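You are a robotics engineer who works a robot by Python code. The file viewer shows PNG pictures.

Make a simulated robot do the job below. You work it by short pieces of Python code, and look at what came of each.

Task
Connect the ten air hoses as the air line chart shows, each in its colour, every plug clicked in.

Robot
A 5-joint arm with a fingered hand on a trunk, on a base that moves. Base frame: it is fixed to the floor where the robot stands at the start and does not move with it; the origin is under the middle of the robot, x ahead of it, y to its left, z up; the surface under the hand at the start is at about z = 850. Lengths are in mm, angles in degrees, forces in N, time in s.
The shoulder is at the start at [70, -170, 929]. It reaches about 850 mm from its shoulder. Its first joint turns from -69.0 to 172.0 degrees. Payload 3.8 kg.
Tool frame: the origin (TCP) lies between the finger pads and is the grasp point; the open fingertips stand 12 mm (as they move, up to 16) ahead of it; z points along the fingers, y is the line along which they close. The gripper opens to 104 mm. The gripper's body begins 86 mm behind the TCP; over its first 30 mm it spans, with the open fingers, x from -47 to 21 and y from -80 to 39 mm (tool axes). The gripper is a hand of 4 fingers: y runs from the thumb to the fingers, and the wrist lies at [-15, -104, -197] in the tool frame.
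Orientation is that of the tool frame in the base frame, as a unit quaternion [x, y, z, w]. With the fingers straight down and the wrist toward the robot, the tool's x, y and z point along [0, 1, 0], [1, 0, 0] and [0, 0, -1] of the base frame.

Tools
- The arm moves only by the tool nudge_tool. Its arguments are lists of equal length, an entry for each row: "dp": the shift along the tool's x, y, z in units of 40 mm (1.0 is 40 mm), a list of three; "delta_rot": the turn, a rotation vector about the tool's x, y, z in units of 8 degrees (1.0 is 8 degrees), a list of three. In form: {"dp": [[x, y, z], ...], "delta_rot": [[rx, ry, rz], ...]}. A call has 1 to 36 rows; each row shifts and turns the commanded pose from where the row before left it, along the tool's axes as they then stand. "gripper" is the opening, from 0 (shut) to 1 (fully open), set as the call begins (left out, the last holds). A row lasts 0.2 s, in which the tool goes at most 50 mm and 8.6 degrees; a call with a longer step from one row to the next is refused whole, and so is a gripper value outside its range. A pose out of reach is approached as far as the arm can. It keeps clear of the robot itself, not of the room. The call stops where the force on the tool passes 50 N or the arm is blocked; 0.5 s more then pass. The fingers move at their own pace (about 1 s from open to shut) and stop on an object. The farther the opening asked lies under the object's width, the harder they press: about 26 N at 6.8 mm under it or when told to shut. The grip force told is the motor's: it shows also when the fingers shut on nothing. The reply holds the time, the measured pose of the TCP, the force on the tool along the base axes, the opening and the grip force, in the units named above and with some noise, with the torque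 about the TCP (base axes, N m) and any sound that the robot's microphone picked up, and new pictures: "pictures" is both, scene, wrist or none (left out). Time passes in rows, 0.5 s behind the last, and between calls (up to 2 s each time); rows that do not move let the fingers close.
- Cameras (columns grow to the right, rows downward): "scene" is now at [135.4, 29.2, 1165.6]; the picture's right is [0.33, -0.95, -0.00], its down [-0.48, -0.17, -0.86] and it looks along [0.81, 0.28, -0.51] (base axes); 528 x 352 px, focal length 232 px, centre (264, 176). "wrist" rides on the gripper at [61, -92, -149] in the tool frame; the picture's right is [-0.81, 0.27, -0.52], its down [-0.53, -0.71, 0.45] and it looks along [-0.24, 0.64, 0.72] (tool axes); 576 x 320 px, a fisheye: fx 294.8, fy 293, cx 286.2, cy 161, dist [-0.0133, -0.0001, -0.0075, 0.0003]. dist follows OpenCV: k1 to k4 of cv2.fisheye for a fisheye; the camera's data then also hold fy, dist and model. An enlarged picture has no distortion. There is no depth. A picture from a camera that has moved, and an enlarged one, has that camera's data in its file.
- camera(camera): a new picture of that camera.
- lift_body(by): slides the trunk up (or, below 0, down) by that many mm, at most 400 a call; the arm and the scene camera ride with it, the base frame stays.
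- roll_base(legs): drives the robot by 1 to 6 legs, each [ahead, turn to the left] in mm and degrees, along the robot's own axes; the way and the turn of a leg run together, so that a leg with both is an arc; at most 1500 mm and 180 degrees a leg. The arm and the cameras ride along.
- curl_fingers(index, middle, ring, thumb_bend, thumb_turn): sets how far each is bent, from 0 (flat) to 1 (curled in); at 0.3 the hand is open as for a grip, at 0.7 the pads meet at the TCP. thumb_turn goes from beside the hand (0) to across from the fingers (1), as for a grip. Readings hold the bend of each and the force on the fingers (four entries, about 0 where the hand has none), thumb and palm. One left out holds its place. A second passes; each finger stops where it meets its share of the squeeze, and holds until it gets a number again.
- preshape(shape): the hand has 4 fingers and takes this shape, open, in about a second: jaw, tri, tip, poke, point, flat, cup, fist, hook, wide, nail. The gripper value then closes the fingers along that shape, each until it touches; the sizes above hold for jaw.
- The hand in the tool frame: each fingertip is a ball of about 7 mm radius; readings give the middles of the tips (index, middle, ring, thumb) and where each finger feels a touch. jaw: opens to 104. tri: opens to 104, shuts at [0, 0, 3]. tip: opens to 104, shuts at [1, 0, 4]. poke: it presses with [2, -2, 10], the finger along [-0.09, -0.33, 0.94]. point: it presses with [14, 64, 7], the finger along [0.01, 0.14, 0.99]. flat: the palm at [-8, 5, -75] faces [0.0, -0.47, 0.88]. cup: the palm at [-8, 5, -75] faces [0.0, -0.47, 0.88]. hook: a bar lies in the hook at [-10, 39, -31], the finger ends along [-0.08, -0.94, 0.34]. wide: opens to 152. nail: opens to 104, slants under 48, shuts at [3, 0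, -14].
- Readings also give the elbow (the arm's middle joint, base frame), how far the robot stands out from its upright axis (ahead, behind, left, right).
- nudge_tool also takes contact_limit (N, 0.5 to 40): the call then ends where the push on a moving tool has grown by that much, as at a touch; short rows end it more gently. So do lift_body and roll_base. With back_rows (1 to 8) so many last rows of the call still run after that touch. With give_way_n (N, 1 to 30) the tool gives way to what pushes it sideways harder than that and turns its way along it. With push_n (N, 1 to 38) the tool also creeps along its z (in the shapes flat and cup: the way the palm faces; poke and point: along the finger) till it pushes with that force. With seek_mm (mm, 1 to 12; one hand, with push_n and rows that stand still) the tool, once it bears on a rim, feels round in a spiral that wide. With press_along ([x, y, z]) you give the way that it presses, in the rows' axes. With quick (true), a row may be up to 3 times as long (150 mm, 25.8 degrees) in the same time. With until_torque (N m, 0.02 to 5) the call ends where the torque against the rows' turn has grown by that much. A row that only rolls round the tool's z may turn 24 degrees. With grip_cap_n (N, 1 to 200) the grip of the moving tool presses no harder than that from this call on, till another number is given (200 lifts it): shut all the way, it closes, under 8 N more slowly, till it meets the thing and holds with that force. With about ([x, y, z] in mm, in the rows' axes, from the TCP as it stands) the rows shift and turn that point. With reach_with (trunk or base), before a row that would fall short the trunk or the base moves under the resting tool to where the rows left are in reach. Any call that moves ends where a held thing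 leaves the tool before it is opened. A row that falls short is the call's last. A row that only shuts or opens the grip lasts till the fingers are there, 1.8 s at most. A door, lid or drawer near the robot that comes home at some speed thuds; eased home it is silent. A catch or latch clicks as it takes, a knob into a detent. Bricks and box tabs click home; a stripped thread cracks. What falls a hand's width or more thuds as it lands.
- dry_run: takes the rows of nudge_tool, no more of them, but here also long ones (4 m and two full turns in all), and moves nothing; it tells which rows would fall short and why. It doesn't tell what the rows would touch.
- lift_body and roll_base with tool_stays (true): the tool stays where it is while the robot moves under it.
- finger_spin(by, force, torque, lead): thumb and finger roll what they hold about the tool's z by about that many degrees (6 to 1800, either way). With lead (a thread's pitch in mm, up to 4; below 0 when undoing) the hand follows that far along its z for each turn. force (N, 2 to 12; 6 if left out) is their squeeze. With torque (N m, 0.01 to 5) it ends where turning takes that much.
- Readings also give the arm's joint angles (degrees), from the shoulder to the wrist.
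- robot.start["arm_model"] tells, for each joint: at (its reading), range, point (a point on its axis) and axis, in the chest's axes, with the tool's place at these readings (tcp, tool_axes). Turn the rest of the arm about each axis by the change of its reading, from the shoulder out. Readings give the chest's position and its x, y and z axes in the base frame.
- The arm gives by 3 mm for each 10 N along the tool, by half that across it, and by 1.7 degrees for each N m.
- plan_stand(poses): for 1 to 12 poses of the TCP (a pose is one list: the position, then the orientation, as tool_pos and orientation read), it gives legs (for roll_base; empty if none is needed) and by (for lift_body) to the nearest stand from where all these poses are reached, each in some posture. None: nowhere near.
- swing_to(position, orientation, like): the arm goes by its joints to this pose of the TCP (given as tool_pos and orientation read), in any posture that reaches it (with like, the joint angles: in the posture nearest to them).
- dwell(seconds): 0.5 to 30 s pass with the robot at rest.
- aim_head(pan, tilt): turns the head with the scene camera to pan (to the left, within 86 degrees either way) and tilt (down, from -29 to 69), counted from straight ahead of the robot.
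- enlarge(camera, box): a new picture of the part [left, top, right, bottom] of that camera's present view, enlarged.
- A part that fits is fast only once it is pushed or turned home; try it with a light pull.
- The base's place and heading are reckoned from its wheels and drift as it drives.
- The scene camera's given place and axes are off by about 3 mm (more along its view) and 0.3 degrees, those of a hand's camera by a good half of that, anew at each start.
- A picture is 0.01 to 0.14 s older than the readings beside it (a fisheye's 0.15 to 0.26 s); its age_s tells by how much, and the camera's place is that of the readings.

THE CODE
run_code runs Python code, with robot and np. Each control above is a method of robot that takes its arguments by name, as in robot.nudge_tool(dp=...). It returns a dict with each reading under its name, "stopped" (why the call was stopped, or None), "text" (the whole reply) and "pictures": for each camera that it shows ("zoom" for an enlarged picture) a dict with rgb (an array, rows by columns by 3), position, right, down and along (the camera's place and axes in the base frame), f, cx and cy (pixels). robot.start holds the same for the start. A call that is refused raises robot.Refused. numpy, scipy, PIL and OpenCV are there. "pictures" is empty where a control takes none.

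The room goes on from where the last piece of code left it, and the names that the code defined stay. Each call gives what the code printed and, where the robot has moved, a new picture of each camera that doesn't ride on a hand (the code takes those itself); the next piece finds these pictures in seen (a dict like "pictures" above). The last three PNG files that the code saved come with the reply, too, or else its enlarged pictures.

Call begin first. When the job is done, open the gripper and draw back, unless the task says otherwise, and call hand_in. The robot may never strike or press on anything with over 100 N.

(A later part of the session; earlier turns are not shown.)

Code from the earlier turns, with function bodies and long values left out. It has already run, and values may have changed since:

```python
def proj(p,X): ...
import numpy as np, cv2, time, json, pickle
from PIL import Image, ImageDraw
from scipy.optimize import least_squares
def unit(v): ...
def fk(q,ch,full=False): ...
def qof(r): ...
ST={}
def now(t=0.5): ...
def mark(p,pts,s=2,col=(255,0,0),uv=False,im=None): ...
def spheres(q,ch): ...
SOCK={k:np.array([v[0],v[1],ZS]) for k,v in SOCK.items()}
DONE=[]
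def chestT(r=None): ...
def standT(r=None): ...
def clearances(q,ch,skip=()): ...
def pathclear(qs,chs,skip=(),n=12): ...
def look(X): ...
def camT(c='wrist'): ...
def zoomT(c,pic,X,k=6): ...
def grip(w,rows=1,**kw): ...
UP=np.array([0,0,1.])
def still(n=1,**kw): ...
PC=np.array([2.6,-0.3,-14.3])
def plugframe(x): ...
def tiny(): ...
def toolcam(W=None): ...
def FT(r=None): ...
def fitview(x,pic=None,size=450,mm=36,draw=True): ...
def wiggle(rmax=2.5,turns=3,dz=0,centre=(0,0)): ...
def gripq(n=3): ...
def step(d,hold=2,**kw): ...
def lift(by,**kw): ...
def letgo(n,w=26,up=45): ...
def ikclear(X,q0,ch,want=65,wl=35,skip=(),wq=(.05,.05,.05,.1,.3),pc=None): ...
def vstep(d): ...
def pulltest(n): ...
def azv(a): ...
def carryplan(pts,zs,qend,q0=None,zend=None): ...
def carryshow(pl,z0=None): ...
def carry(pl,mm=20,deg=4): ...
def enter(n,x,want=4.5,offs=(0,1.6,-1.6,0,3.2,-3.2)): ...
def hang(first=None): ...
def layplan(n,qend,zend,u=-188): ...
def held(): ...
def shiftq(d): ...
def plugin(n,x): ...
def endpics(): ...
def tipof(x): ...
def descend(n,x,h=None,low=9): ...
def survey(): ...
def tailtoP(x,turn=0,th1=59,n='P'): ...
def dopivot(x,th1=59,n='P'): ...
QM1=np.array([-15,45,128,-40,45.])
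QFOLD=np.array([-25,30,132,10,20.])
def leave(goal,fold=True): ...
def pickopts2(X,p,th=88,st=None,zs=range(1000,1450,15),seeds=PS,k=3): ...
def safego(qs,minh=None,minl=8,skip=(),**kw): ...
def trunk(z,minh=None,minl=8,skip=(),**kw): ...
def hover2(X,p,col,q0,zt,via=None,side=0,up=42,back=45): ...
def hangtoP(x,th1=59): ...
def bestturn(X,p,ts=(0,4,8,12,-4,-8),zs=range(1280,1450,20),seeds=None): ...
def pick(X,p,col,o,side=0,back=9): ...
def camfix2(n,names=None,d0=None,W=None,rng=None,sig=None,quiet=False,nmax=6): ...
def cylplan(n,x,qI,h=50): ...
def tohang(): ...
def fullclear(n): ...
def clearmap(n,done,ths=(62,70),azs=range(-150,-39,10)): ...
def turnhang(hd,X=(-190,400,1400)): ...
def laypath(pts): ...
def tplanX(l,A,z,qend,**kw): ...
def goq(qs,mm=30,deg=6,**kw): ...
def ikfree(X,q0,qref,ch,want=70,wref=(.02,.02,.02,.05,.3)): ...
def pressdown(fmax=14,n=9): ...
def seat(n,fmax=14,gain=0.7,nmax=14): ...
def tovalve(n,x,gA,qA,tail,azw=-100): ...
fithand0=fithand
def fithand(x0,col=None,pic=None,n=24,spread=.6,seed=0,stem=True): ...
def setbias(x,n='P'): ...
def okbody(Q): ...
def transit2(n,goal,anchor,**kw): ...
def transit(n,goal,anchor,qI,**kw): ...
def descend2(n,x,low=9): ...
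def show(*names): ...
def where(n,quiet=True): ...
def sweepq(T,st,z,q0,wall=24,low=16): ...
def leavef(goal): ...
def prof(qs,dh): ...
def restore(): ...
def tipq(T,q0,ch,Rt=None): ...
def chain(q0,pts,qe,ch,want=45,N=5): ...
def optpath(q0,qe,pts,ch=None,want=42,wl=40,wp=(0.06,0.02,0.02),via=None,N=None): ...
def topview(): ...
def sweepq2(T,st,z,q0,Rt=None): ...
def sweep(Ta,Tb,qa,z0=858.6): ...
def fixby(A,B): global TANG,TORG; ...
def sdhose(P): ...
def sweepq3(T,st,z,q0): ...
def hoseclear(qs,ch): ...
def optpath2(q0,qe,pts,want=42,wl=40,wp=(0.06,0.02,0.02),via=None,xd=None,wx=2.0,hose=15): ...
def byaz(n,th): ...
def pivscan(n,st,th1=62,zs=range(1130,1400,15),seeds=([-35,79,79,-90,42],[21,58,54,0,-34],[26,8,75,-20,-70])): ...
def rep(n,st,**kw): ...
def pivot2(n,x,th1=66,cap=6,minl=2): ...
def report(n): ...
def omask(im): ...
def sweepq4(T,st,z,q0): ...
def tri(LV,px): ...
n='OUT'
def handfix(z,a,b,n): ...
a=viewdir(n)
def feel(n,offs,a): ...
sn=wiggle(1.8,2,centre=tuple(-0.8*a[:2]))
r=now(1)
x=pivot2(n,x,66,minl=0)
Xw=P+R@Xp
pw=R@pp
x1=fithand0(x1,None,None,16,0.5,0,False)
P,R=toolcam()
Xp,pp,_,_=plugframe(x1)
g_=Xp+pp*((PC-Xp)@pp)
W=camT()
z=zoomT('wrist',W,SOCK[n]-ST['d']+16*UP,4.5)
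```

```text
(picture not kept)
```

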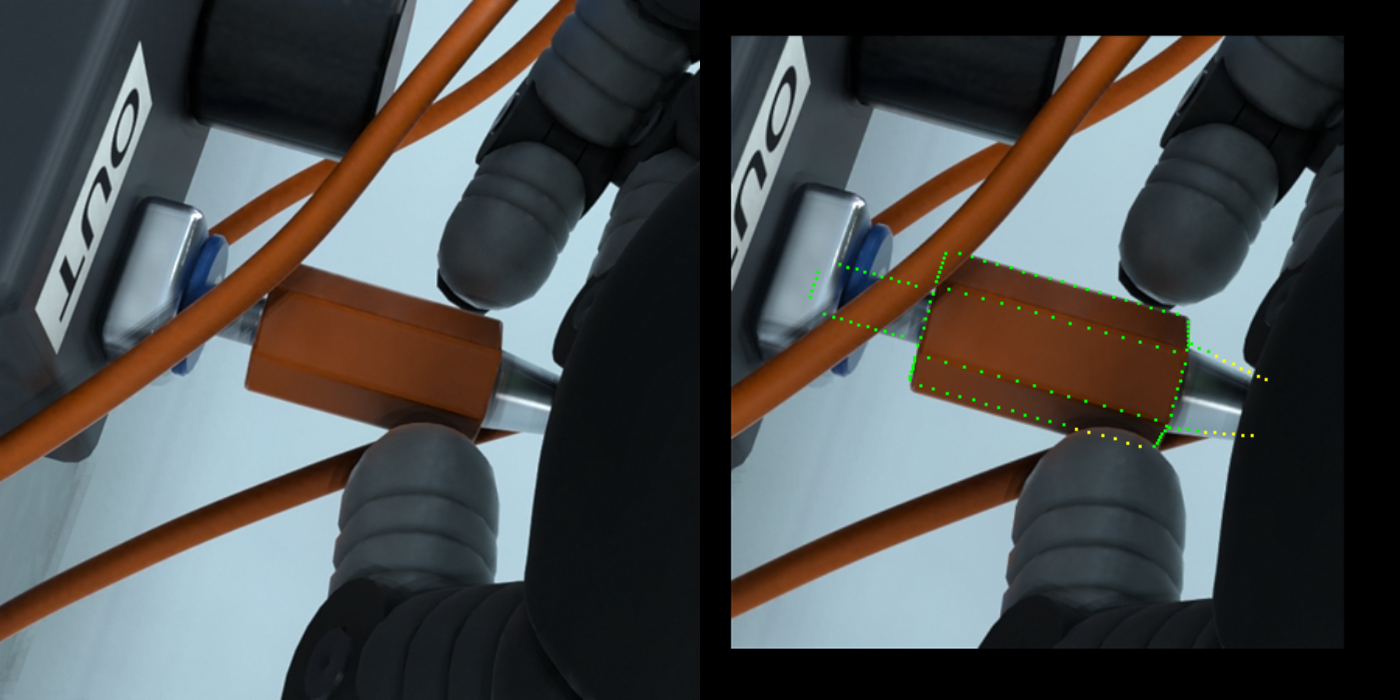

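```python
tiny()
step(np.array([0.8,0,-0.8]),2); still(8,gripper=0,grip_cap_n=5); still(5,gripper=0,grip_cap_n=200); now(1); print(gripq(),FT().round(1))
x=fithand(x1,n=16,spread=0.4,stem=False); ST['tip']=tipof(x); report(n)
W=camT(); z=zoomT('wrist',W,SOCK[n]-ST['d']+16*UP,4.5)
Image.fromarray(np.hstack([cv2.resize(z['rgb'],(700,700)),cv2.resize(fitview(x),(700,700))])).save('a.png')
```

```text
(-0.6, 13.1, 26.3) [-0.3 -0.7  0.2]
inhand th=-67.6 yaw=-7.3 roll=-27 tip=[34.1 -5.1 -3.3] (+-0.3) score=0.38 axis-mid=[ 0.7  0.3 -1.5] grip at -8.3
tip [ 0.5  0.8 -6.8] lean [1.5 0.3] grip [ 1.9  2.8 26.3] view [ 0.96  0.28 -0.  ] [-0.2 -0.3  0.7] nob 0
at 4959 s; hardest press of base, trunk or arm so far: 42 N; pictures: scene, t.png, a.png
```

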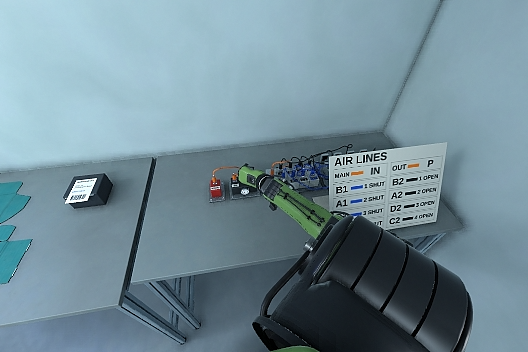

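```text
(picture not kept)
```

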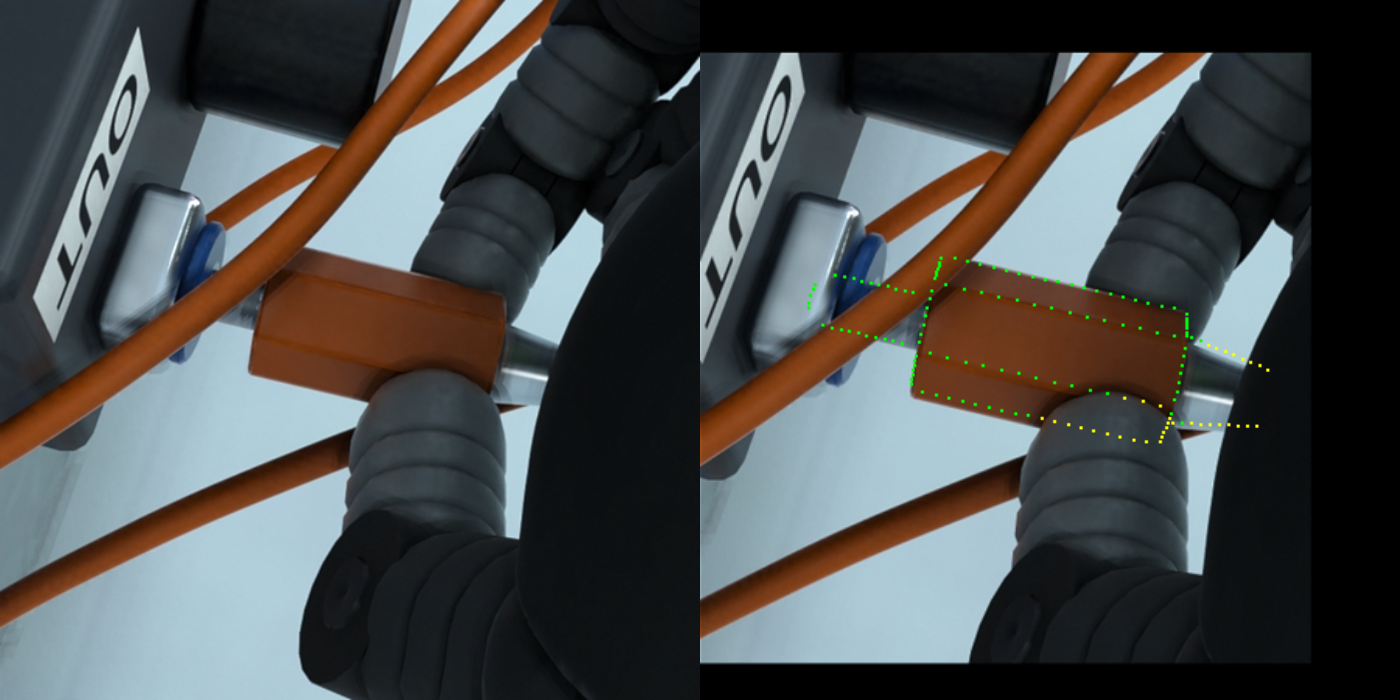

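```python
tiny()
step(np.array([-0.6,-0.6,0.]),2); ok=pressdown()
if not ok: ok=wiggle(2.2,3)
print('snap',ok,FT().round(1),where(n).round(1),gripq())
if ok: print('pull ok',pulltest(n))
W=camT(); z=zoomT('wrist',W,SOCK[n]-ST['d']+12*UP,4.5)
Image.fromarray(np.hstack([cv2.resize(W['rgb'],(900,500)),cv2.resize(z['rgb'],(500,500))])).save('a.png')
```

```text
3.2(0.6,0.5) 5.0(0.2,0.3) 7.2(0.7,-0.0) 9.3(1.5,-0.3) 11.8(1.2,-0.6) 14.2(1.1,-1.6)
wiggle: sank 2.6 F [ 0.7 -1.1 11.7] [] 
snap False [ 0.7 -1.1 11.7] [ -1.1   0.1 -11.8] (-0.3, 12.0, 26.0)
at 4975 s; hardest press of base, trunk or arm so far: 42 N; pictures: scene, t.png, a.png
```

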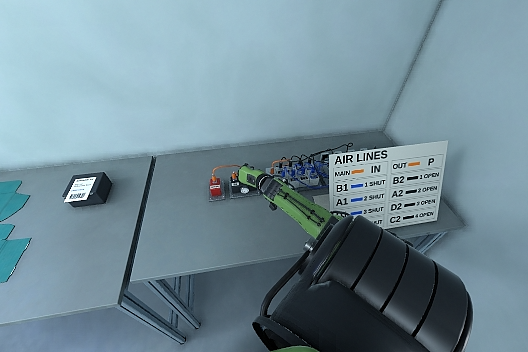

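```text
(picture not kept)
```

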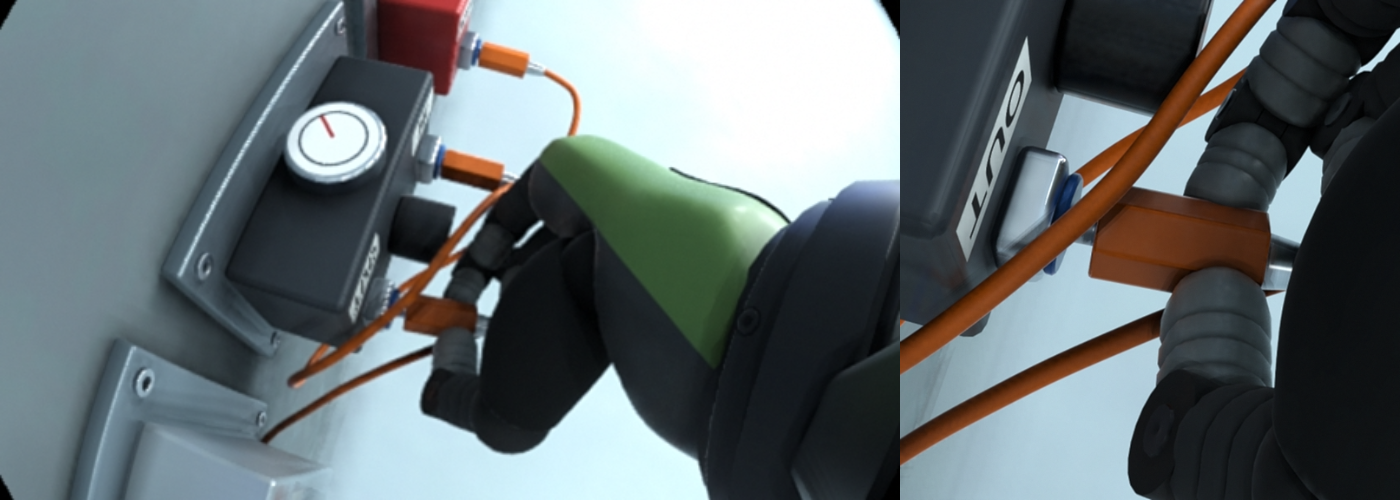

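```python
tiny()
x=fithand(x,n=16,spread=0.5,stem=False); ST['tip']=tipof(x); report(n)
vstep([0,0,4.0]); now(1); x=fithand(x,n=16,spread=0.5,stem=False); ST['tip']=tipof(x); report(n); print(gripq())
W=camT(); z=zoomT('wrist',W,SOCK[n]-ST['d']+10*UP,6); S_=SOCK[n]-ST['d']; H=look([20,128,920]); zh=zoomT('scene',H,[20,128,920],6)
Image.fromarray(np.hstack([cv2.resize(np.array(mark(z,[S_+h*UP for h in (0,5,10,15,20,25)],1)),(700,700)),cv2.resize(zh['rgb'],(1050,700))])).resize((1575,630)).save('a.png')
```

```text
inhand th=-65.9 yaw=-10.0 roll=29 tip=[31.1 -7.4 -5.1] (+-1.3) score=0.32 axis-mid=[ 1.1 -0.8 -2.9] grip at -6.6
tip [-0.7 -1.7 -8.6] lean [-0.4  0.5] grip [-0.   1.7 22.5] view [ 0.96  0.29 -0.  ] [ 0.9 -0.8 12. ] nob 0
inhand th=-66.5 yaw=-11.1 roll=29 tip=[31.6 -7.1 -3.7] (+-0.0) score=0.33 axis-mid=[ 0.8  0.1 -1.7] grip at -7.0
tip [ 0.  -1.1 -8.5] lean [0.4 0.4] grip [ 1.2  2.9 23. ] view [ 0.96  0.28 -0.  ] [0.4 0.  6.6] nob 0
(-0.6, 11.8, 26.6)
at 4981 s; hardest press of base, trunk or arm so far: 42 N; pictures: scene, t.png, a.png
```

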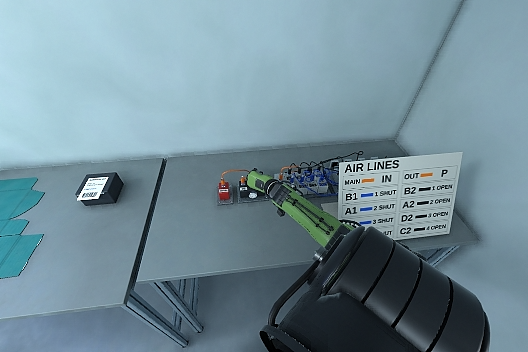

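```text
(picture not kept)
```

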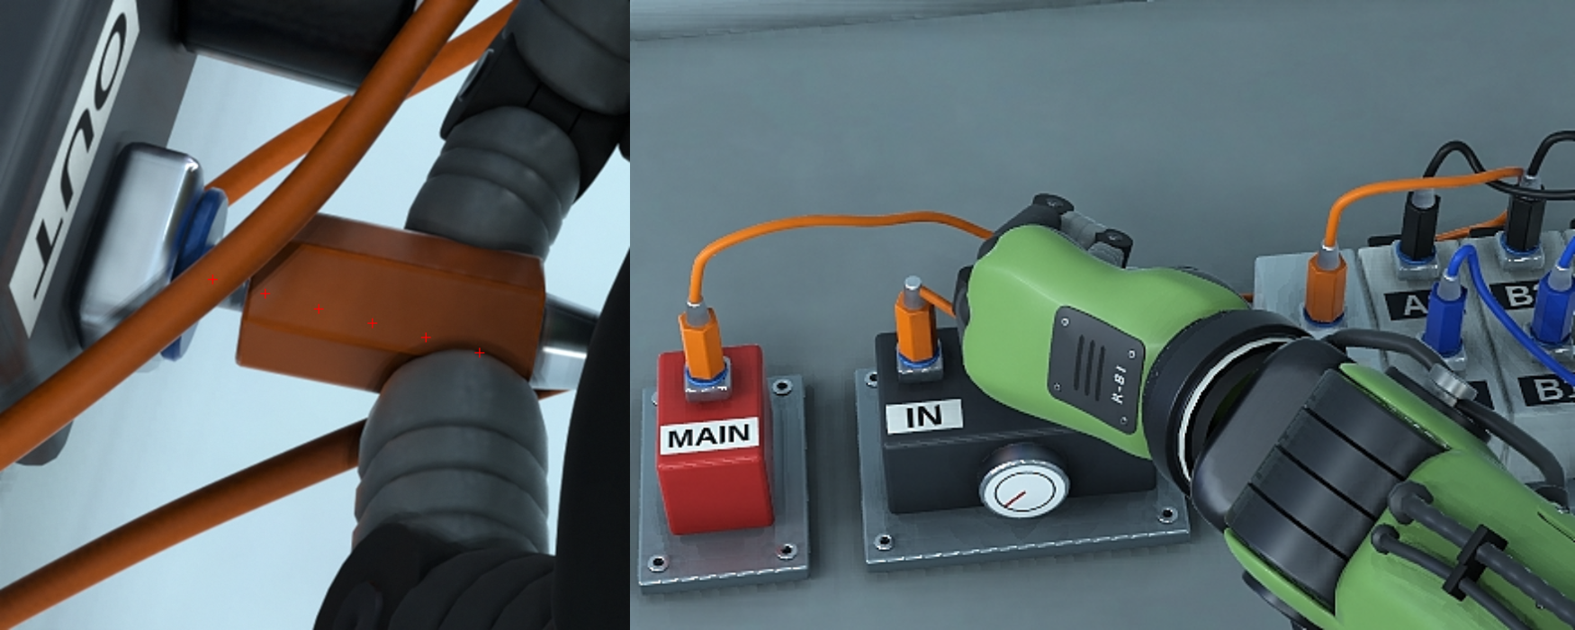

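```python
tiny()
vstep([0,0,2.5]); still(4,gripper=0,grip_cap_n=5); step(np.array([0.5,-2.9,0.]),3); now(1); print(FT().round(1)); still(4,gripper=0,grip_cap_n=200); now(1)
x=fithand(x,n=16,spread=0.5,stem=False); ST['tip']=tipof(x); report(n); print(gripq())
W=camT(); z=zoomT('wrist',W,SOCK[n]-ST['d']+12*UP,6); S_=SOCK[n]-ST['d']
Image.fromarray(cv2.resize(np.array(mark(z,[S_+h*UP for h in (0,5,10,15,20,25,30)],1)),(800,800))).save('a.png')
```

```text
[-1.7  2.3  2.5]
inhand th=-69.4 yaw=-6.1 roll=-29 tip=[33.7 -4.8 -5.4] (+-0.0) score=0.36 axis-mid=[ 0.9  0.3 -2.3] grip at -6.9
tip [-0.3 -1.5 -7.9] lean [ 3.1 -0.2] grip [ 1.7 -0.5 23.7] view [ 0.95  0.3  -0.  ] [-0.8  2.4  2.2] nob 0
(-0.8, 11.8, 26.4)
at 4990 s; hardest press of base, trunk or arm so far: 42 N; pictures: scene, t.png, a.png
```

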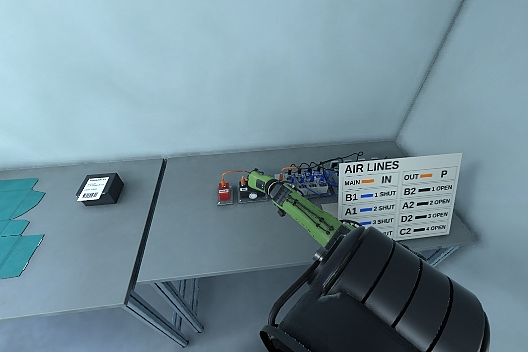

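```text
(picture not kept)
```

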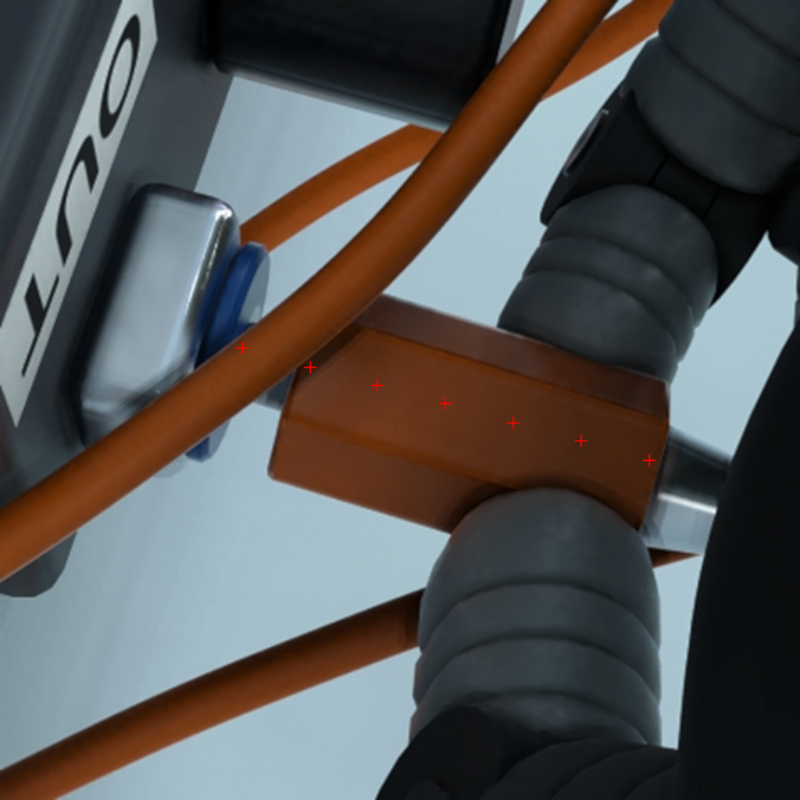

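```python
tiny()
step(np.array([-1.3,0.7,0.]),2); now(); print(FT().round(1)); ok=pressdown()
if not ok: ok=wiggle(2.2,3,centre=(-0.8,-0.5))
print('snap',ok,FT().round(1),where(n).round(1),gripq())
if ok: print('pull ok',pulltest(n))
W=camT(); z=zoomT('wrist',W,SOCK[n]-ST['d']+12*UP,6); S_=SOCK[n]-ST['d']
Image.fromarray(cv2.resize(np.array(mark(z,[S_+h*UP for h in (0,5,10,15,20,25,30)],1)),(800,800))).save('a.png')
```

```text
[0.9 2.6 3. ]
5.6(1.4,2.7) 8.3(0.6,2.0) 10.1(1.2,1.7) 8.2(1.1,2.4) ['heard: snap'] 10.4(1.3,1.8) 13.1(2.0,1.6)
snap True [ 2.   1.6 13.1] [ -1.7  -1.  -15.2] (0.3, 12.4, 26.1)
pull [13.5, 4.5, 0.1, 0.3, -0.4, -1.4, -3.4] depth 11.0 []
pull ok True
at 5007 s; hardest press of base, trunk or arm so far: 42 N; pictures: scene, t.png, a.png
```

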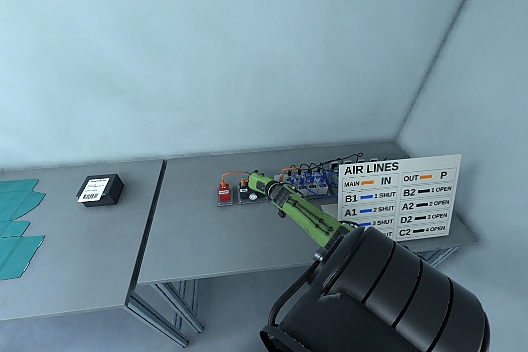

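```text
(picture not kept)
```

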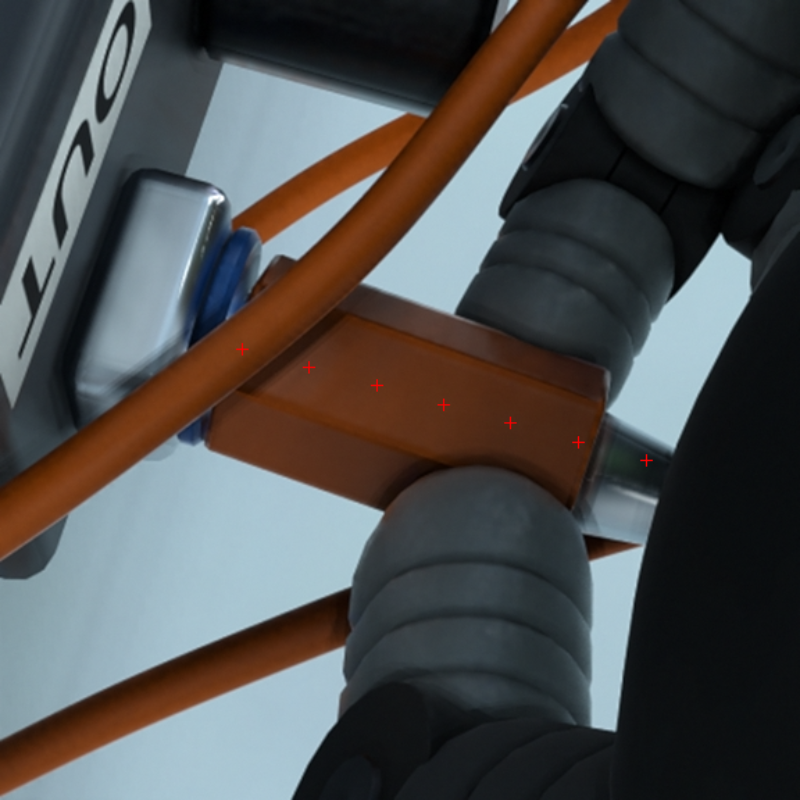

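```python
tiny()
letgo(n,up=45); ST['freeze']=False; W0=camT()
r=lift(1480-standT()[3],contact_limit=3); now(1); print(r['stopped'],FT().round(1),ST['r']['finger forces'],len(DONE)); W=camT()
Image.fromarray(np.hstack([cv2.resize(W0['rgb'],(810,450)),cv2.resize(W['rgb'],(810,450))])).save('a.png')
```

```text
let go [-0.2  0.   0.1]  []
None [-0.1  0.1 -0.2] [0.1, 0.0, 0.0, 0.1, 0.0, 0.0] 20
at 5016 s; hardest press of base, trunk or arm so far: 42 N; pictures: scene, t.png, a.png
```

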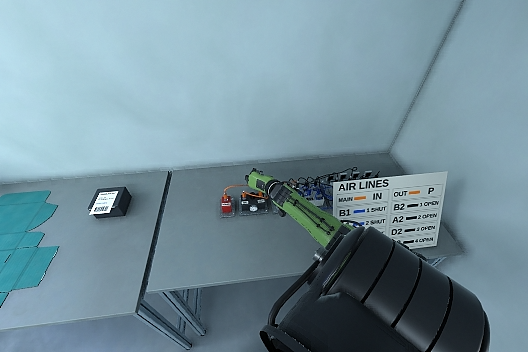

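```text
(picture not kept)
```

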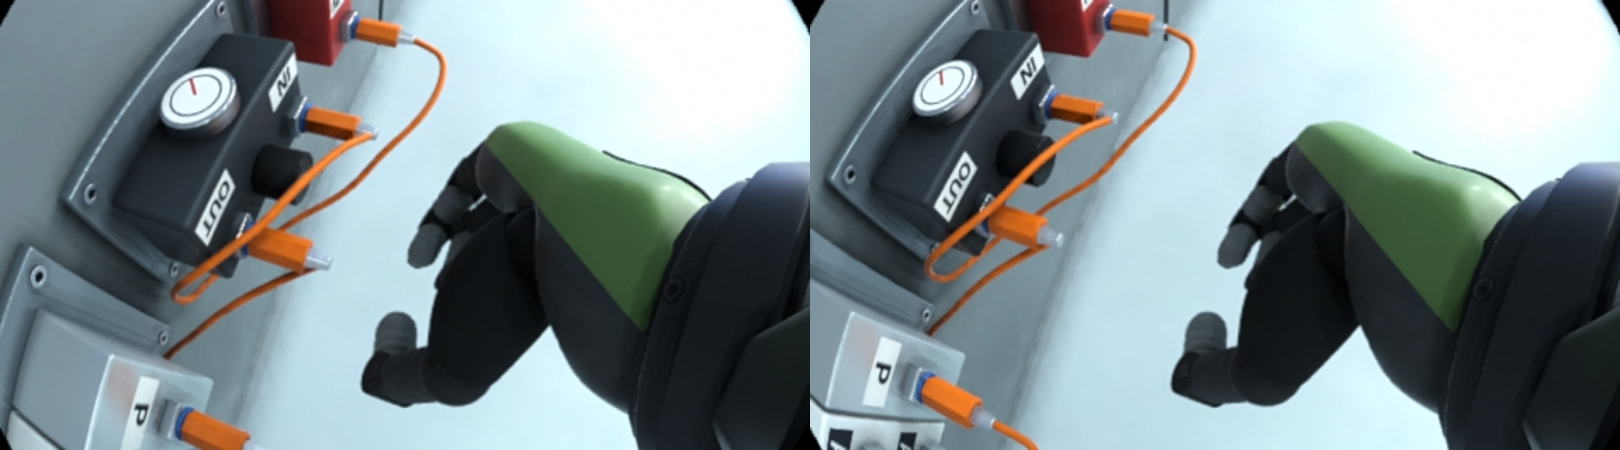

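```python
tiny()
from PIL import ImageDraw
def closeups(names,c='wrist',W=None,size=300):
    W=W or camT(c); out=[]
    for m in names:
        S_=SOCK[m]+14*UP; D=np.linalg.norm(S_-W['position']); u_,v_=proj(W,S_)
        if not(10<u_<W['rgb'].shape[1]-10 and 10<v_<W['rgb'].shape[0]-10): print(m,'out of view'); continue
        z=zoomT(c,W,S_,float(np.clip(D/32,2,6))); a_=proj(z,S_); up=proj(z,S_+10*UP)-a_; sc=np.linalg.norm(proj(z,S_+unit(np.cross(S_-z['position'],UP)))-a_)
        ang=np.degrees(np.arctan2(up[0],-up[1])); M=cv2.getRotationMatrix2D((float(a_[0]),float(a_[1])),ang,size/(62*sc)); M[:,2]+=size/2-a_
        im=Image.fromarray(cv2.warpAffine(z['rgb'],M,(size,size),flags=cv2.INTER_CUBIC)); ImageDraw.Draw(im).text((5,5),m,fill=(255,255,0)); out.append(np.array(im))
    return out
CU=closeups(['MAIN','IN','OUT','P'])
q0=qof(ST['r']); ch=chestT(); qf=ikclear(np.array([-150,200,1150.]),np.array([5,35,95,-30,0.]),ch,want=90)
qs=optpath2(q0,qf,[(-20,140,1080),(-80,170,1120)],want=70,wl=70,wp=(.04,.04,.04),hose=30); c=pathclear([q0]+qs,ch); print(np.round(qs),c,hoseclear([q0]+qs,ch)); assert c[0]>60 and c[1]>50
safego(qs,mm=18); now(1)
Image.fromarray(np.hstack(CU)).save('a.png')
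H=look([-200,-320,990]); Image.fromarray(cv2.resize(zoomT('scene',H,[-200,-320,990],2.6)['rgb'],(1056,704))).save('b.png')
```

```text
[[ -7.  45.  85. -10. -23.]
 [-16.  52. 104. -23. -12.]
 [-22.  57. 122. -35.  -0.]] (np.float64(118.6), np.float64(64.9), np.float64(181.5)) 68
at 5022 s; hardest press of base, trunk or arm so far: 42 N; pictures: scene, t.png, a.png, b.png
```

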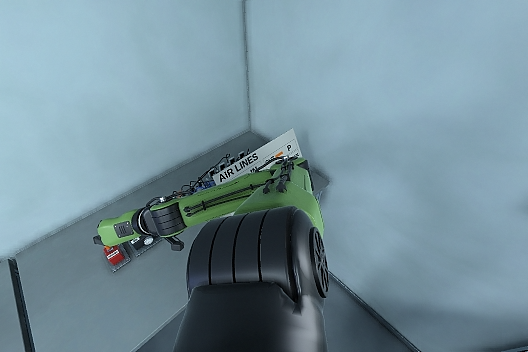

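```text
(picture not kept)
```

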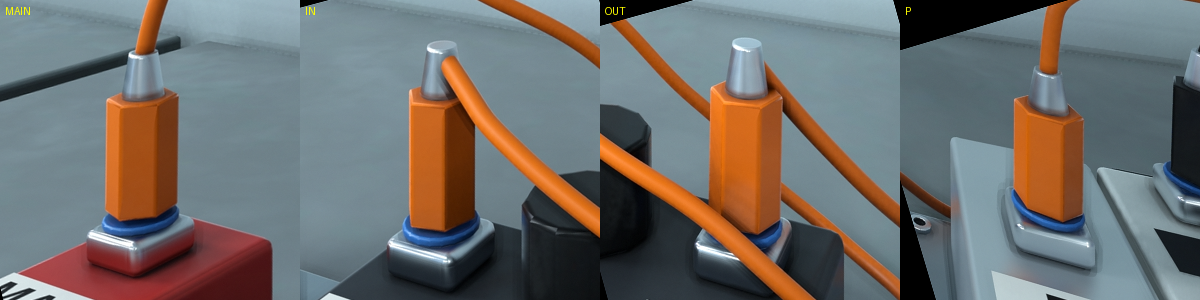

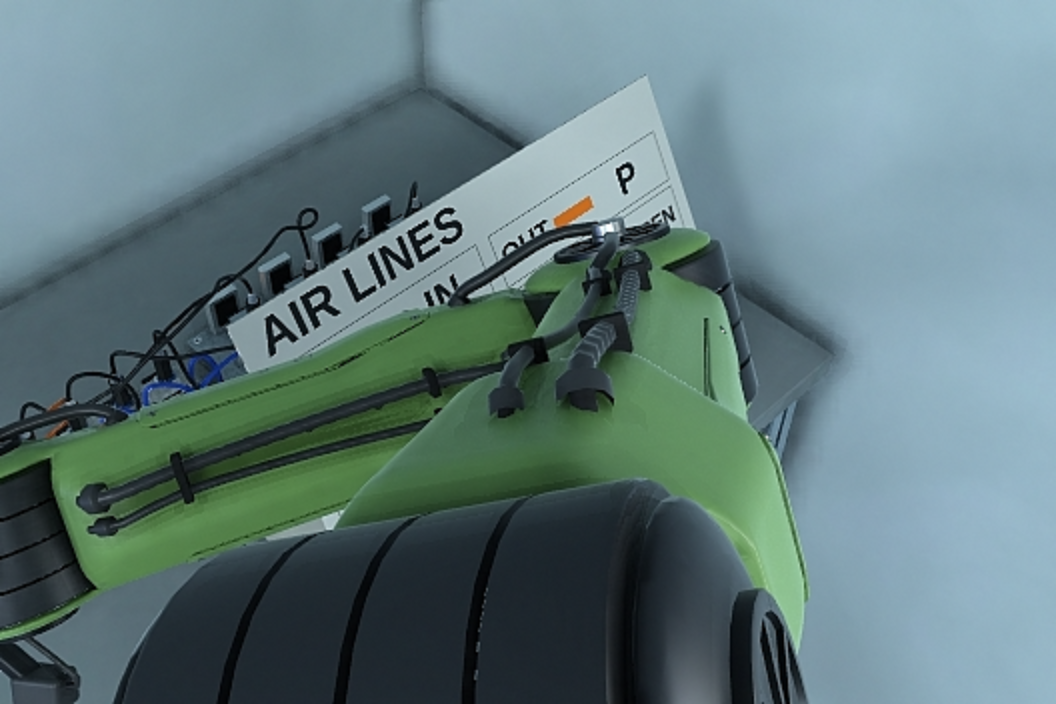

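```python
tiny()
CAMP=np.array([61,-92,-149.]); CAMA=np.array([-0.24,0.64,0.72]); CAMR=np.array([-0.81,0.27,-0.52])
def viewq(C_,tg,q0,hard=55,low=45):
    ch=chestT(); lo=np.array([-58,0,22,-104,-160]); hi=np.array([150,80,132,104,160.])
    def f(y):
        P,R=fk(y,ch); a,b=clearances(y,ch); Cs,rs=spheres(y,ch); c=P+R@CAMP; al=R@unit(CAMA-0.55*CAMR)
        return np.r_[0.04*(c-C_),8*(al-unit(np.array(tg)-c)),0.25*np.maximum(0,hard-a),0.25*np.maximum(0,low-b),0.25*np.maximum(0,20-(sdhose(Cs)-rs)),0.01*(y-q0)]
    s=least_squares(f,np.clip(q0,lo+.1,hi-.1),bounds=(lo,hi),max_nfev=60); P,R=fk(s.x,ch); return s.cost,s.x,P+R@CAMP
q0=qof(ST['r']); ch=chestT(); L=[viewq(np.array([-150,-20,1010.]),[20,-70,930],np.array(s_,float)) for s_ in (q0,[-10,45,90,-40,20],[-20,55,100,-60,0],[0,35,80,-10,-40])]; L.sort(key=lambda a:a[0])
for c,q,C_ in L: print(round(c,2),q.round(),C_.round(),pathclear([q0,q],ch),hoseclear([q0,q],ch))
```

```text
2.89 [ -5.  46.  71. -16. -56.] [-151.  -26. 1058.] (np.float64(54.9), np.float64(63.3), np.float64(201.5)) 19
3.72 [ -5.  51.  69. -20. -24.] [-144.  -27. 1073.] (np.float64(54.7), np.float64(87.4), np.float64(208.4)) 19
3.75 [ -5.  51.  69. -20. -24.] [-144.  -27. 1073.] (np.float64(54.7), np.float64(87.4), np.float64(208.4)) 19
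3.77 [ -5.  50.  70. -17. -30.] [-145.  -28. 1068.] (np.float64(54.8), np.float64(86.6), np.float64(206.6)) 19
at 5022 s; hardest press of base, trunk or arm so far: 42 N; pictures: t.png
```

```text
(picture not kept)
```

```python
tiny()
safego(L[0][1],mm=18); now(1); W=camT()
CU=closeups(['A2','B2','C2','D2','A1','B1','C1','D1'],W=W,size=380)
while len(CU)<8: CU.append(np.zeros_like(CU[0]))
Image.fromarray(np.vstack([np.hstack(CU[:4]),np.hstack(CU[4:])])).save('a.png'); Image.fromarray(cv2.resize(W['rgb'],(1152,640))).save('b.png')
```

```text
at 5027 s; hardest press of base, trunk or arm so far: 42 N; pictures: scene, t.png, a.png, b.png
```

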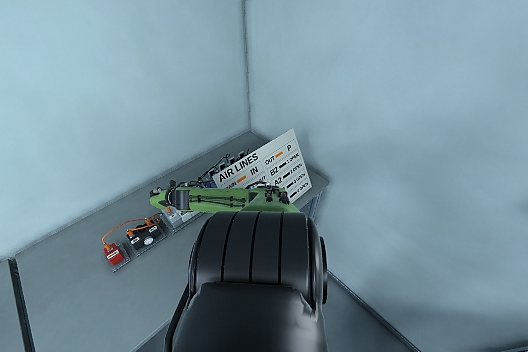

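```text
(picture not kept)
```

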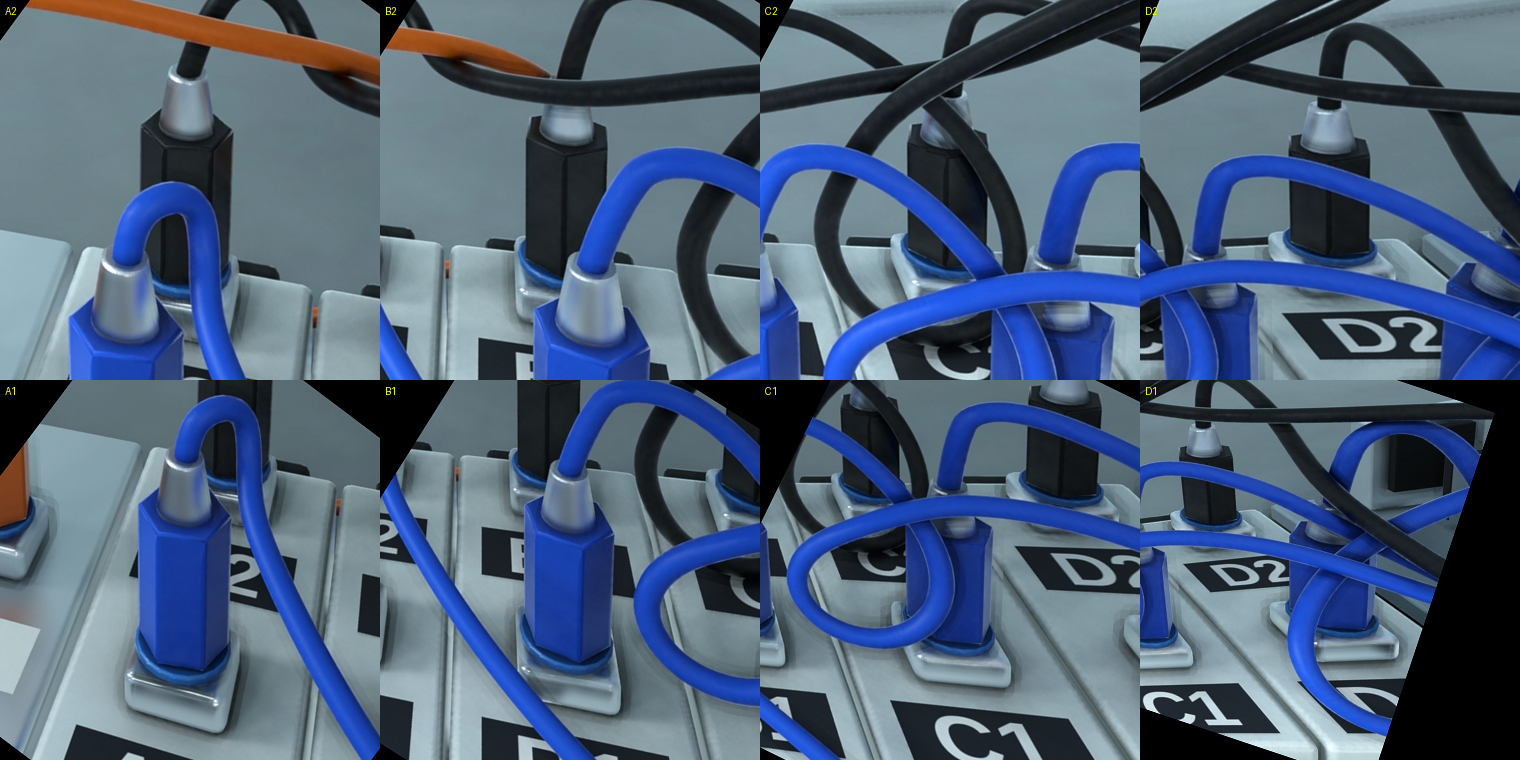

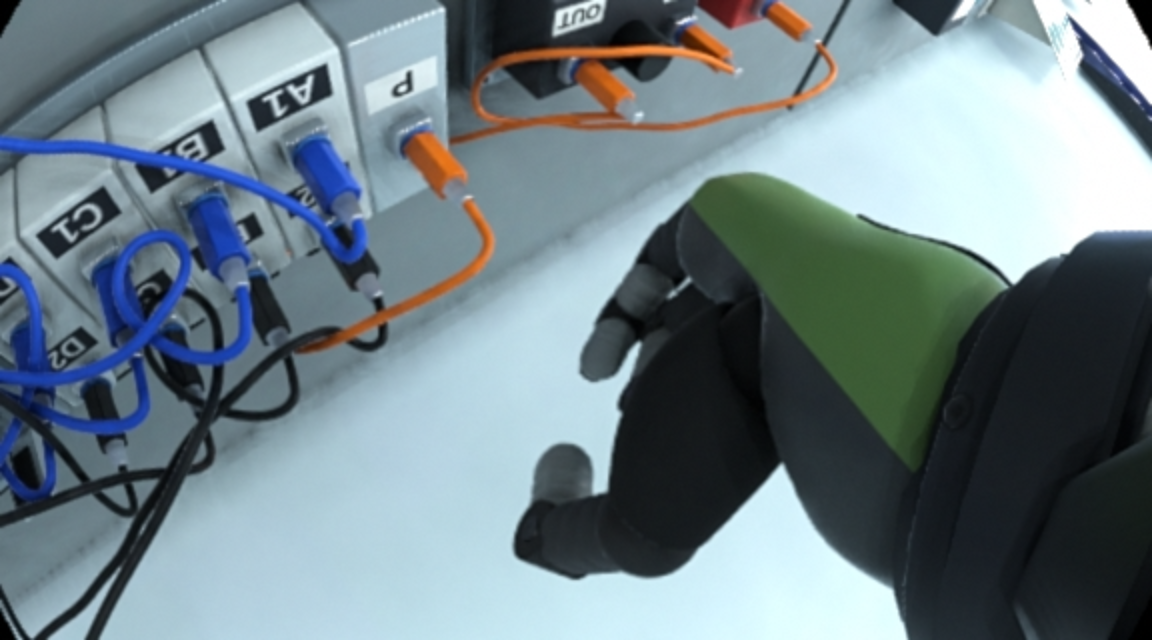

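```python
tiny()
q0=qof(ST['r']); ch=chestT(); L=[viewq(np.array([110,-60,1090.]),[25,-320,925],np.array(s_,float)) for s_ in ([10,45,50,-80,50],[0,50,70,-100,40],[20,40,40,-70,80],[-10,60,70,-90,20])]; L.sort(key=lambda a:a[0])
for c,q,C_ in L: print(round(c,2),q.round(),C_.round(),pathclear([q0,q],ch),hoseclear([q0,q],ch))
```

```text
13.09 [ 29.  53.  30. -79.  82.] [  26.  -72. 1168.] (np.float64(53.1), np.float64(62.0), np.float64(190.8)) -7
13.3 [ 28.  53.  30. -80.  81.] [  25.  -72. 1168.] (np.float64(52.7), np.float64(62.0), np.float64(191.0)) -7
13.42 [ 28.  53.  30. -80.  81.] [  25.  -72. 1168.] (np.float64(52.7), np.float64(62.0), np.float64(191.0)) -7
17.95 [ 44.  43.  22. -88. 142.] [  42.  -28. 1200.] (np.float64(53.7), np.float64(50.9), np.float64(184.9)) -18
at 5027 s; hardest press of base, trunk or arm so far: 42 N; pictures: t.png
```

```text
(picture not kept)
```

```python
tiny()
qb_=qs[-1]; c=pathclear([qof(ST['r']),qb_,QM1,QFOLD],chestT()); print(c); assert c[0]>50 and c[1]>50
safego(qb_,mm=20); leave([-425,110,43])
q0=qof(ST['r']); ch=chestT(); qk=np.array([-25.6,57.2,119,-90.4,56]); print(pathclear([q0,QM1,qk],ch),hoseclear([q0,QM1,qk],ch))
```

```text
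(np.float64(54.2), np.float64(63.8), np.float64(201.9))
legs [[0.0, -53.0], [164.0, 0.0]] stand [-587.7  133.8  -12.3 1480.7] 
legs [[165.0, 0.0], [0.0, 54.0]] stand [-426.8  110.4   45.1 1480.4] 
[-426.6  109.4   43.8 1480.4]
(np.float64(43.1), np.float64(145.4), np.float64(243.9)) 78
at 5047 s; hardest press of base, trunk or arm so far: 42 N; pictures: scene, t.png
```

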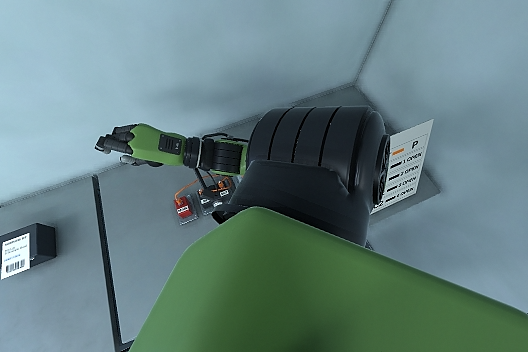

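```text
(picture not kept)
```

```python
tiny()
L=[viewq(np.array([150,-90,1030.]),[30,-320,925],np.array(s_,float),hard=60) for s_ in ([-14,48,69,-105,54],[0,47,45,-100,60],[-10,50,60,-95,80])]; L.sort(key=lambda a:a[0])
for c,q,C_ in L: print(round(c,2),q.round(),C_.round(),pathclear([qk,q],ch),hoseclear([qk,q],ch))
qv=L[0][1]; print([a.round() for a in prof([q0,QM1,qk,qv],0)])
```

```text
0.54 [  -3.   49.   56. -104.   22.] [ 142. -101. 1043.] (np.float64(58.3), np.float64(96.9), np.float64(165.2)) 34
0.56 [  -3.   49.   56. -104.   22.] [ 142. -101. 1043.] (np.float64(58.3), np.float64(96.5), np.float64(165.0)) 33
0.65 [  -3.   49.   56. -104.   22.] [ 143. -101. 1043.] (np.float64(58.3), np.float64(96.7), np.float64(165.1)) 33
[array([284., 273., 262., 252., 243., 235., 230., 224., 196., 143.,  89.,  35.,  -2., -13., -32., -42.]), array([277., 280., 283., 272., 262., 257., 222., 194., 173., 162., 162., 138., 121., 115., 108.,  98.])]
at 5047 s; hardest press of base, trunk or arm so far: 42 N; pictures: t.png
```

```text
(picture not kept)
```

```python
tiny()
st=standT(); best=None; rng=np.random.default_rng(1)
for i in range(400):
    qm=np.clip((q0+qk)/2+rng.normal(size=5)*[12,14,4,25,15],[-55,3,60,-104,0],[60,75,133,30,100]); h,l=prof([q0,qm,qk],0); c=np.minimum(h[1:],90).sum()+np.minimum(l,150).sum()+3*h[1:].min()
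    if best is None or c>best[0]: best=(c,qm)
qm=best[1]; h,l=prof([q0,qm,qk,qv],0); print(qm.round(),h.round(),l.round(),pathclear([q0,qm,qk,qv],ch),hoseclear([q0,qm,qk,qv],ch))
assert h.min()>40 and hoseclear([q0,qm,qk,qv],ch)>15
safego([qm,qk,qv],mm=22); now(1); W=camT()
CU=closeups(['1O','2O','3O','4O','1S','2S','3S','4S'],W=W,size=380)
while len(CU)<8: CU.append(np.zeros_like(CU[0]))
Image.fromarray(np.vstack([np.hstack(CU[:4]),np.hstack(CU[4:])])).save('a.png'); Image.fromarray(cv2.resize(W['rgb'],(1152,640))).save('b.png')
```

```text
[-40.  73. 124. -31.  30.] [ 53.  62.  83. 110. 136. 159. 129. 109.  96.  94.  98.  71.  60.  60.  73.  60.] [277. 276. 234. 201. 186. 191. 192. 193. 191. 189. 185. 176. 164. 146. 132. 117.] (np.float64(52.6), np.float64(96.9), np.float64(165.2)) 34
at 5058 s; hardest press of base, trunk or arm so far: 42 N; pictures: scene, t.png, a.png, b.png
```

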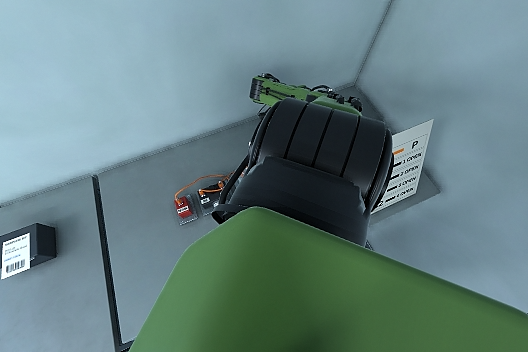

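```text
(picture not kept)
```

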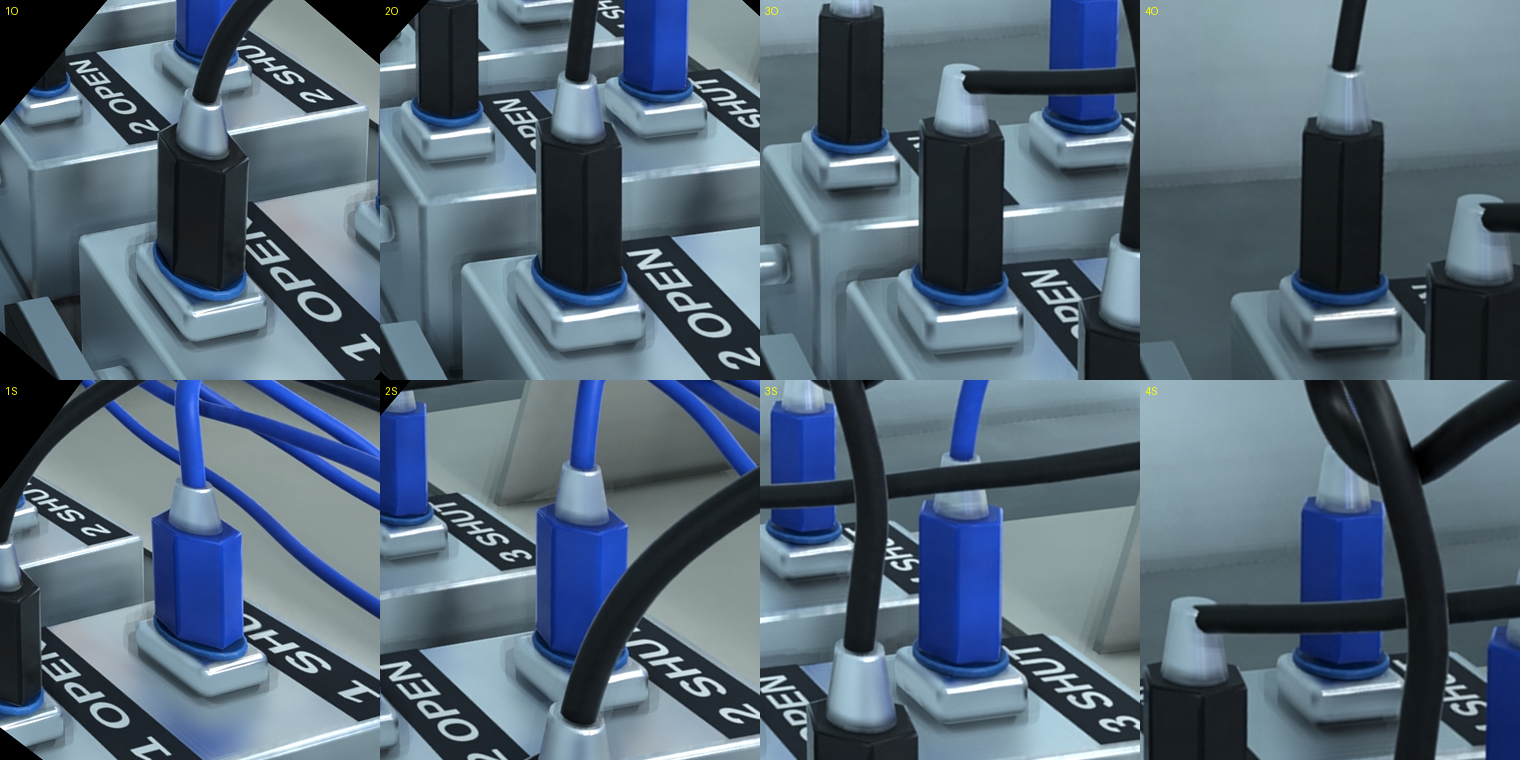

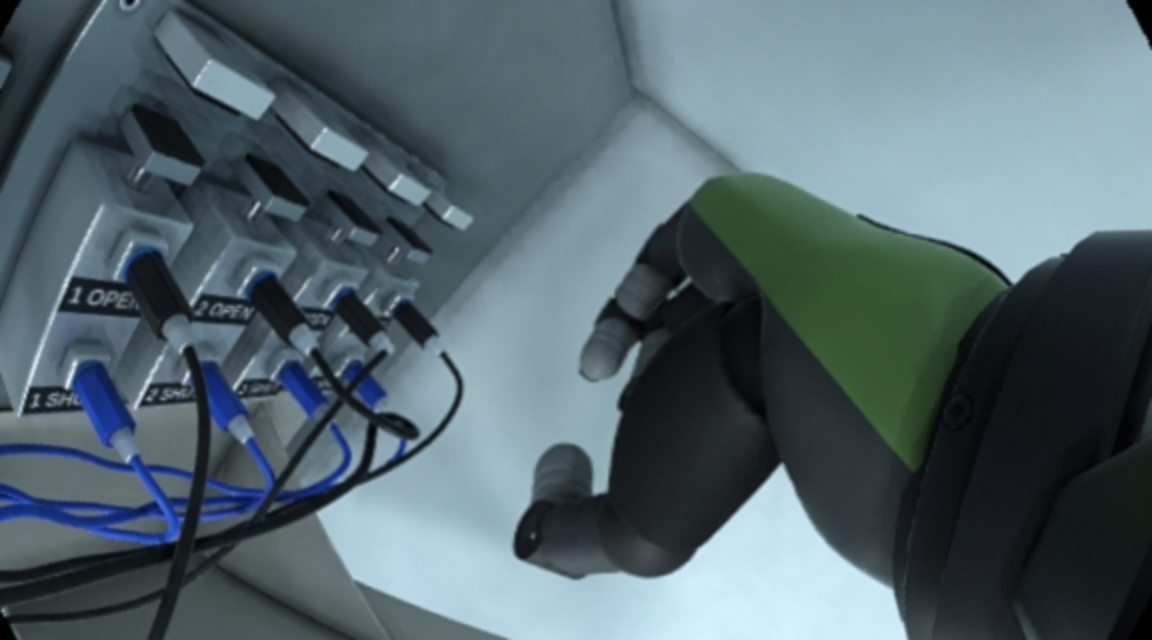

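```python
tiny()
q0=qof(ST['r']); ch=chestT(); L=[viewq(np.array([120,-130,1200.]),[10,-230,930],np.array(s_,float),hard=60) for s_ in (q0,[0,55,80,-104,50],[10,50,70,-100,80],[-10,60,90,-100,20])]; L.sort(key=lambda a:a[0])
for c,q,C_ in L: print(round(c,2),q.round(),C_.round(),pathclear([q0,q],ch),hoseclear([q0,q],ch))
c,q,C_=L[0]
if pathclear([q0,q],ch)[0]>45 and hoseclear([q0,q],ch)>15:
    safego(q,mm=18); now(1); W=camT(); z=zoomT('wrist',W,[20,-220,950],1.5)
    Image.fromarray(cv2.resize(W['rgb'],(1152,640))).save('a.png'); Image.fromarray(cv2.resize(z['rgb'],(1100,1100),interpolation=cv2.INTER_CUBIC)).save('b.png')
```

```text
13.5 [  -3.   50.   72. -104.  -32.] [ 107.  -57. 1129.] (np.float64(57.6), np.float64(95.9), np.float64(164.5)) 32
13.5 [  -3.   50.   72. -104.  -32.] [ 107.  -57. 1129.] (np.float64(57.6), np.float64(95.9), np.float64(164.5)) 32
13.68 [  -3.   50.   72. -104.  -31.] [ 107.  -57. 1128.] (np.float64(57.6), np.float64(95.9), np.float64(164.5)) 32
13.97 [  -3.   50.   72. -104.  -30.] [ 108.  -58. 1127.] (np.float64(57.6), np.float64(95.9), np.float64(164.5)) 32
at 5061 s; hardest press of base, trunk or arm so far: 42 N; pictures: scene, t.png, a.png, b.png
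```

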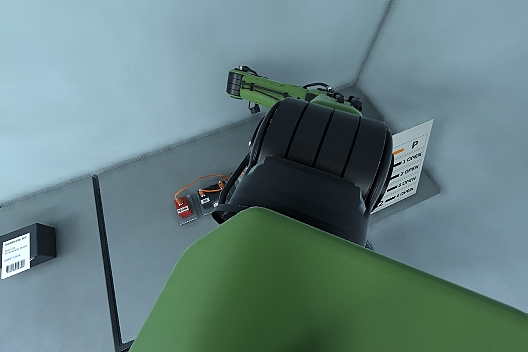

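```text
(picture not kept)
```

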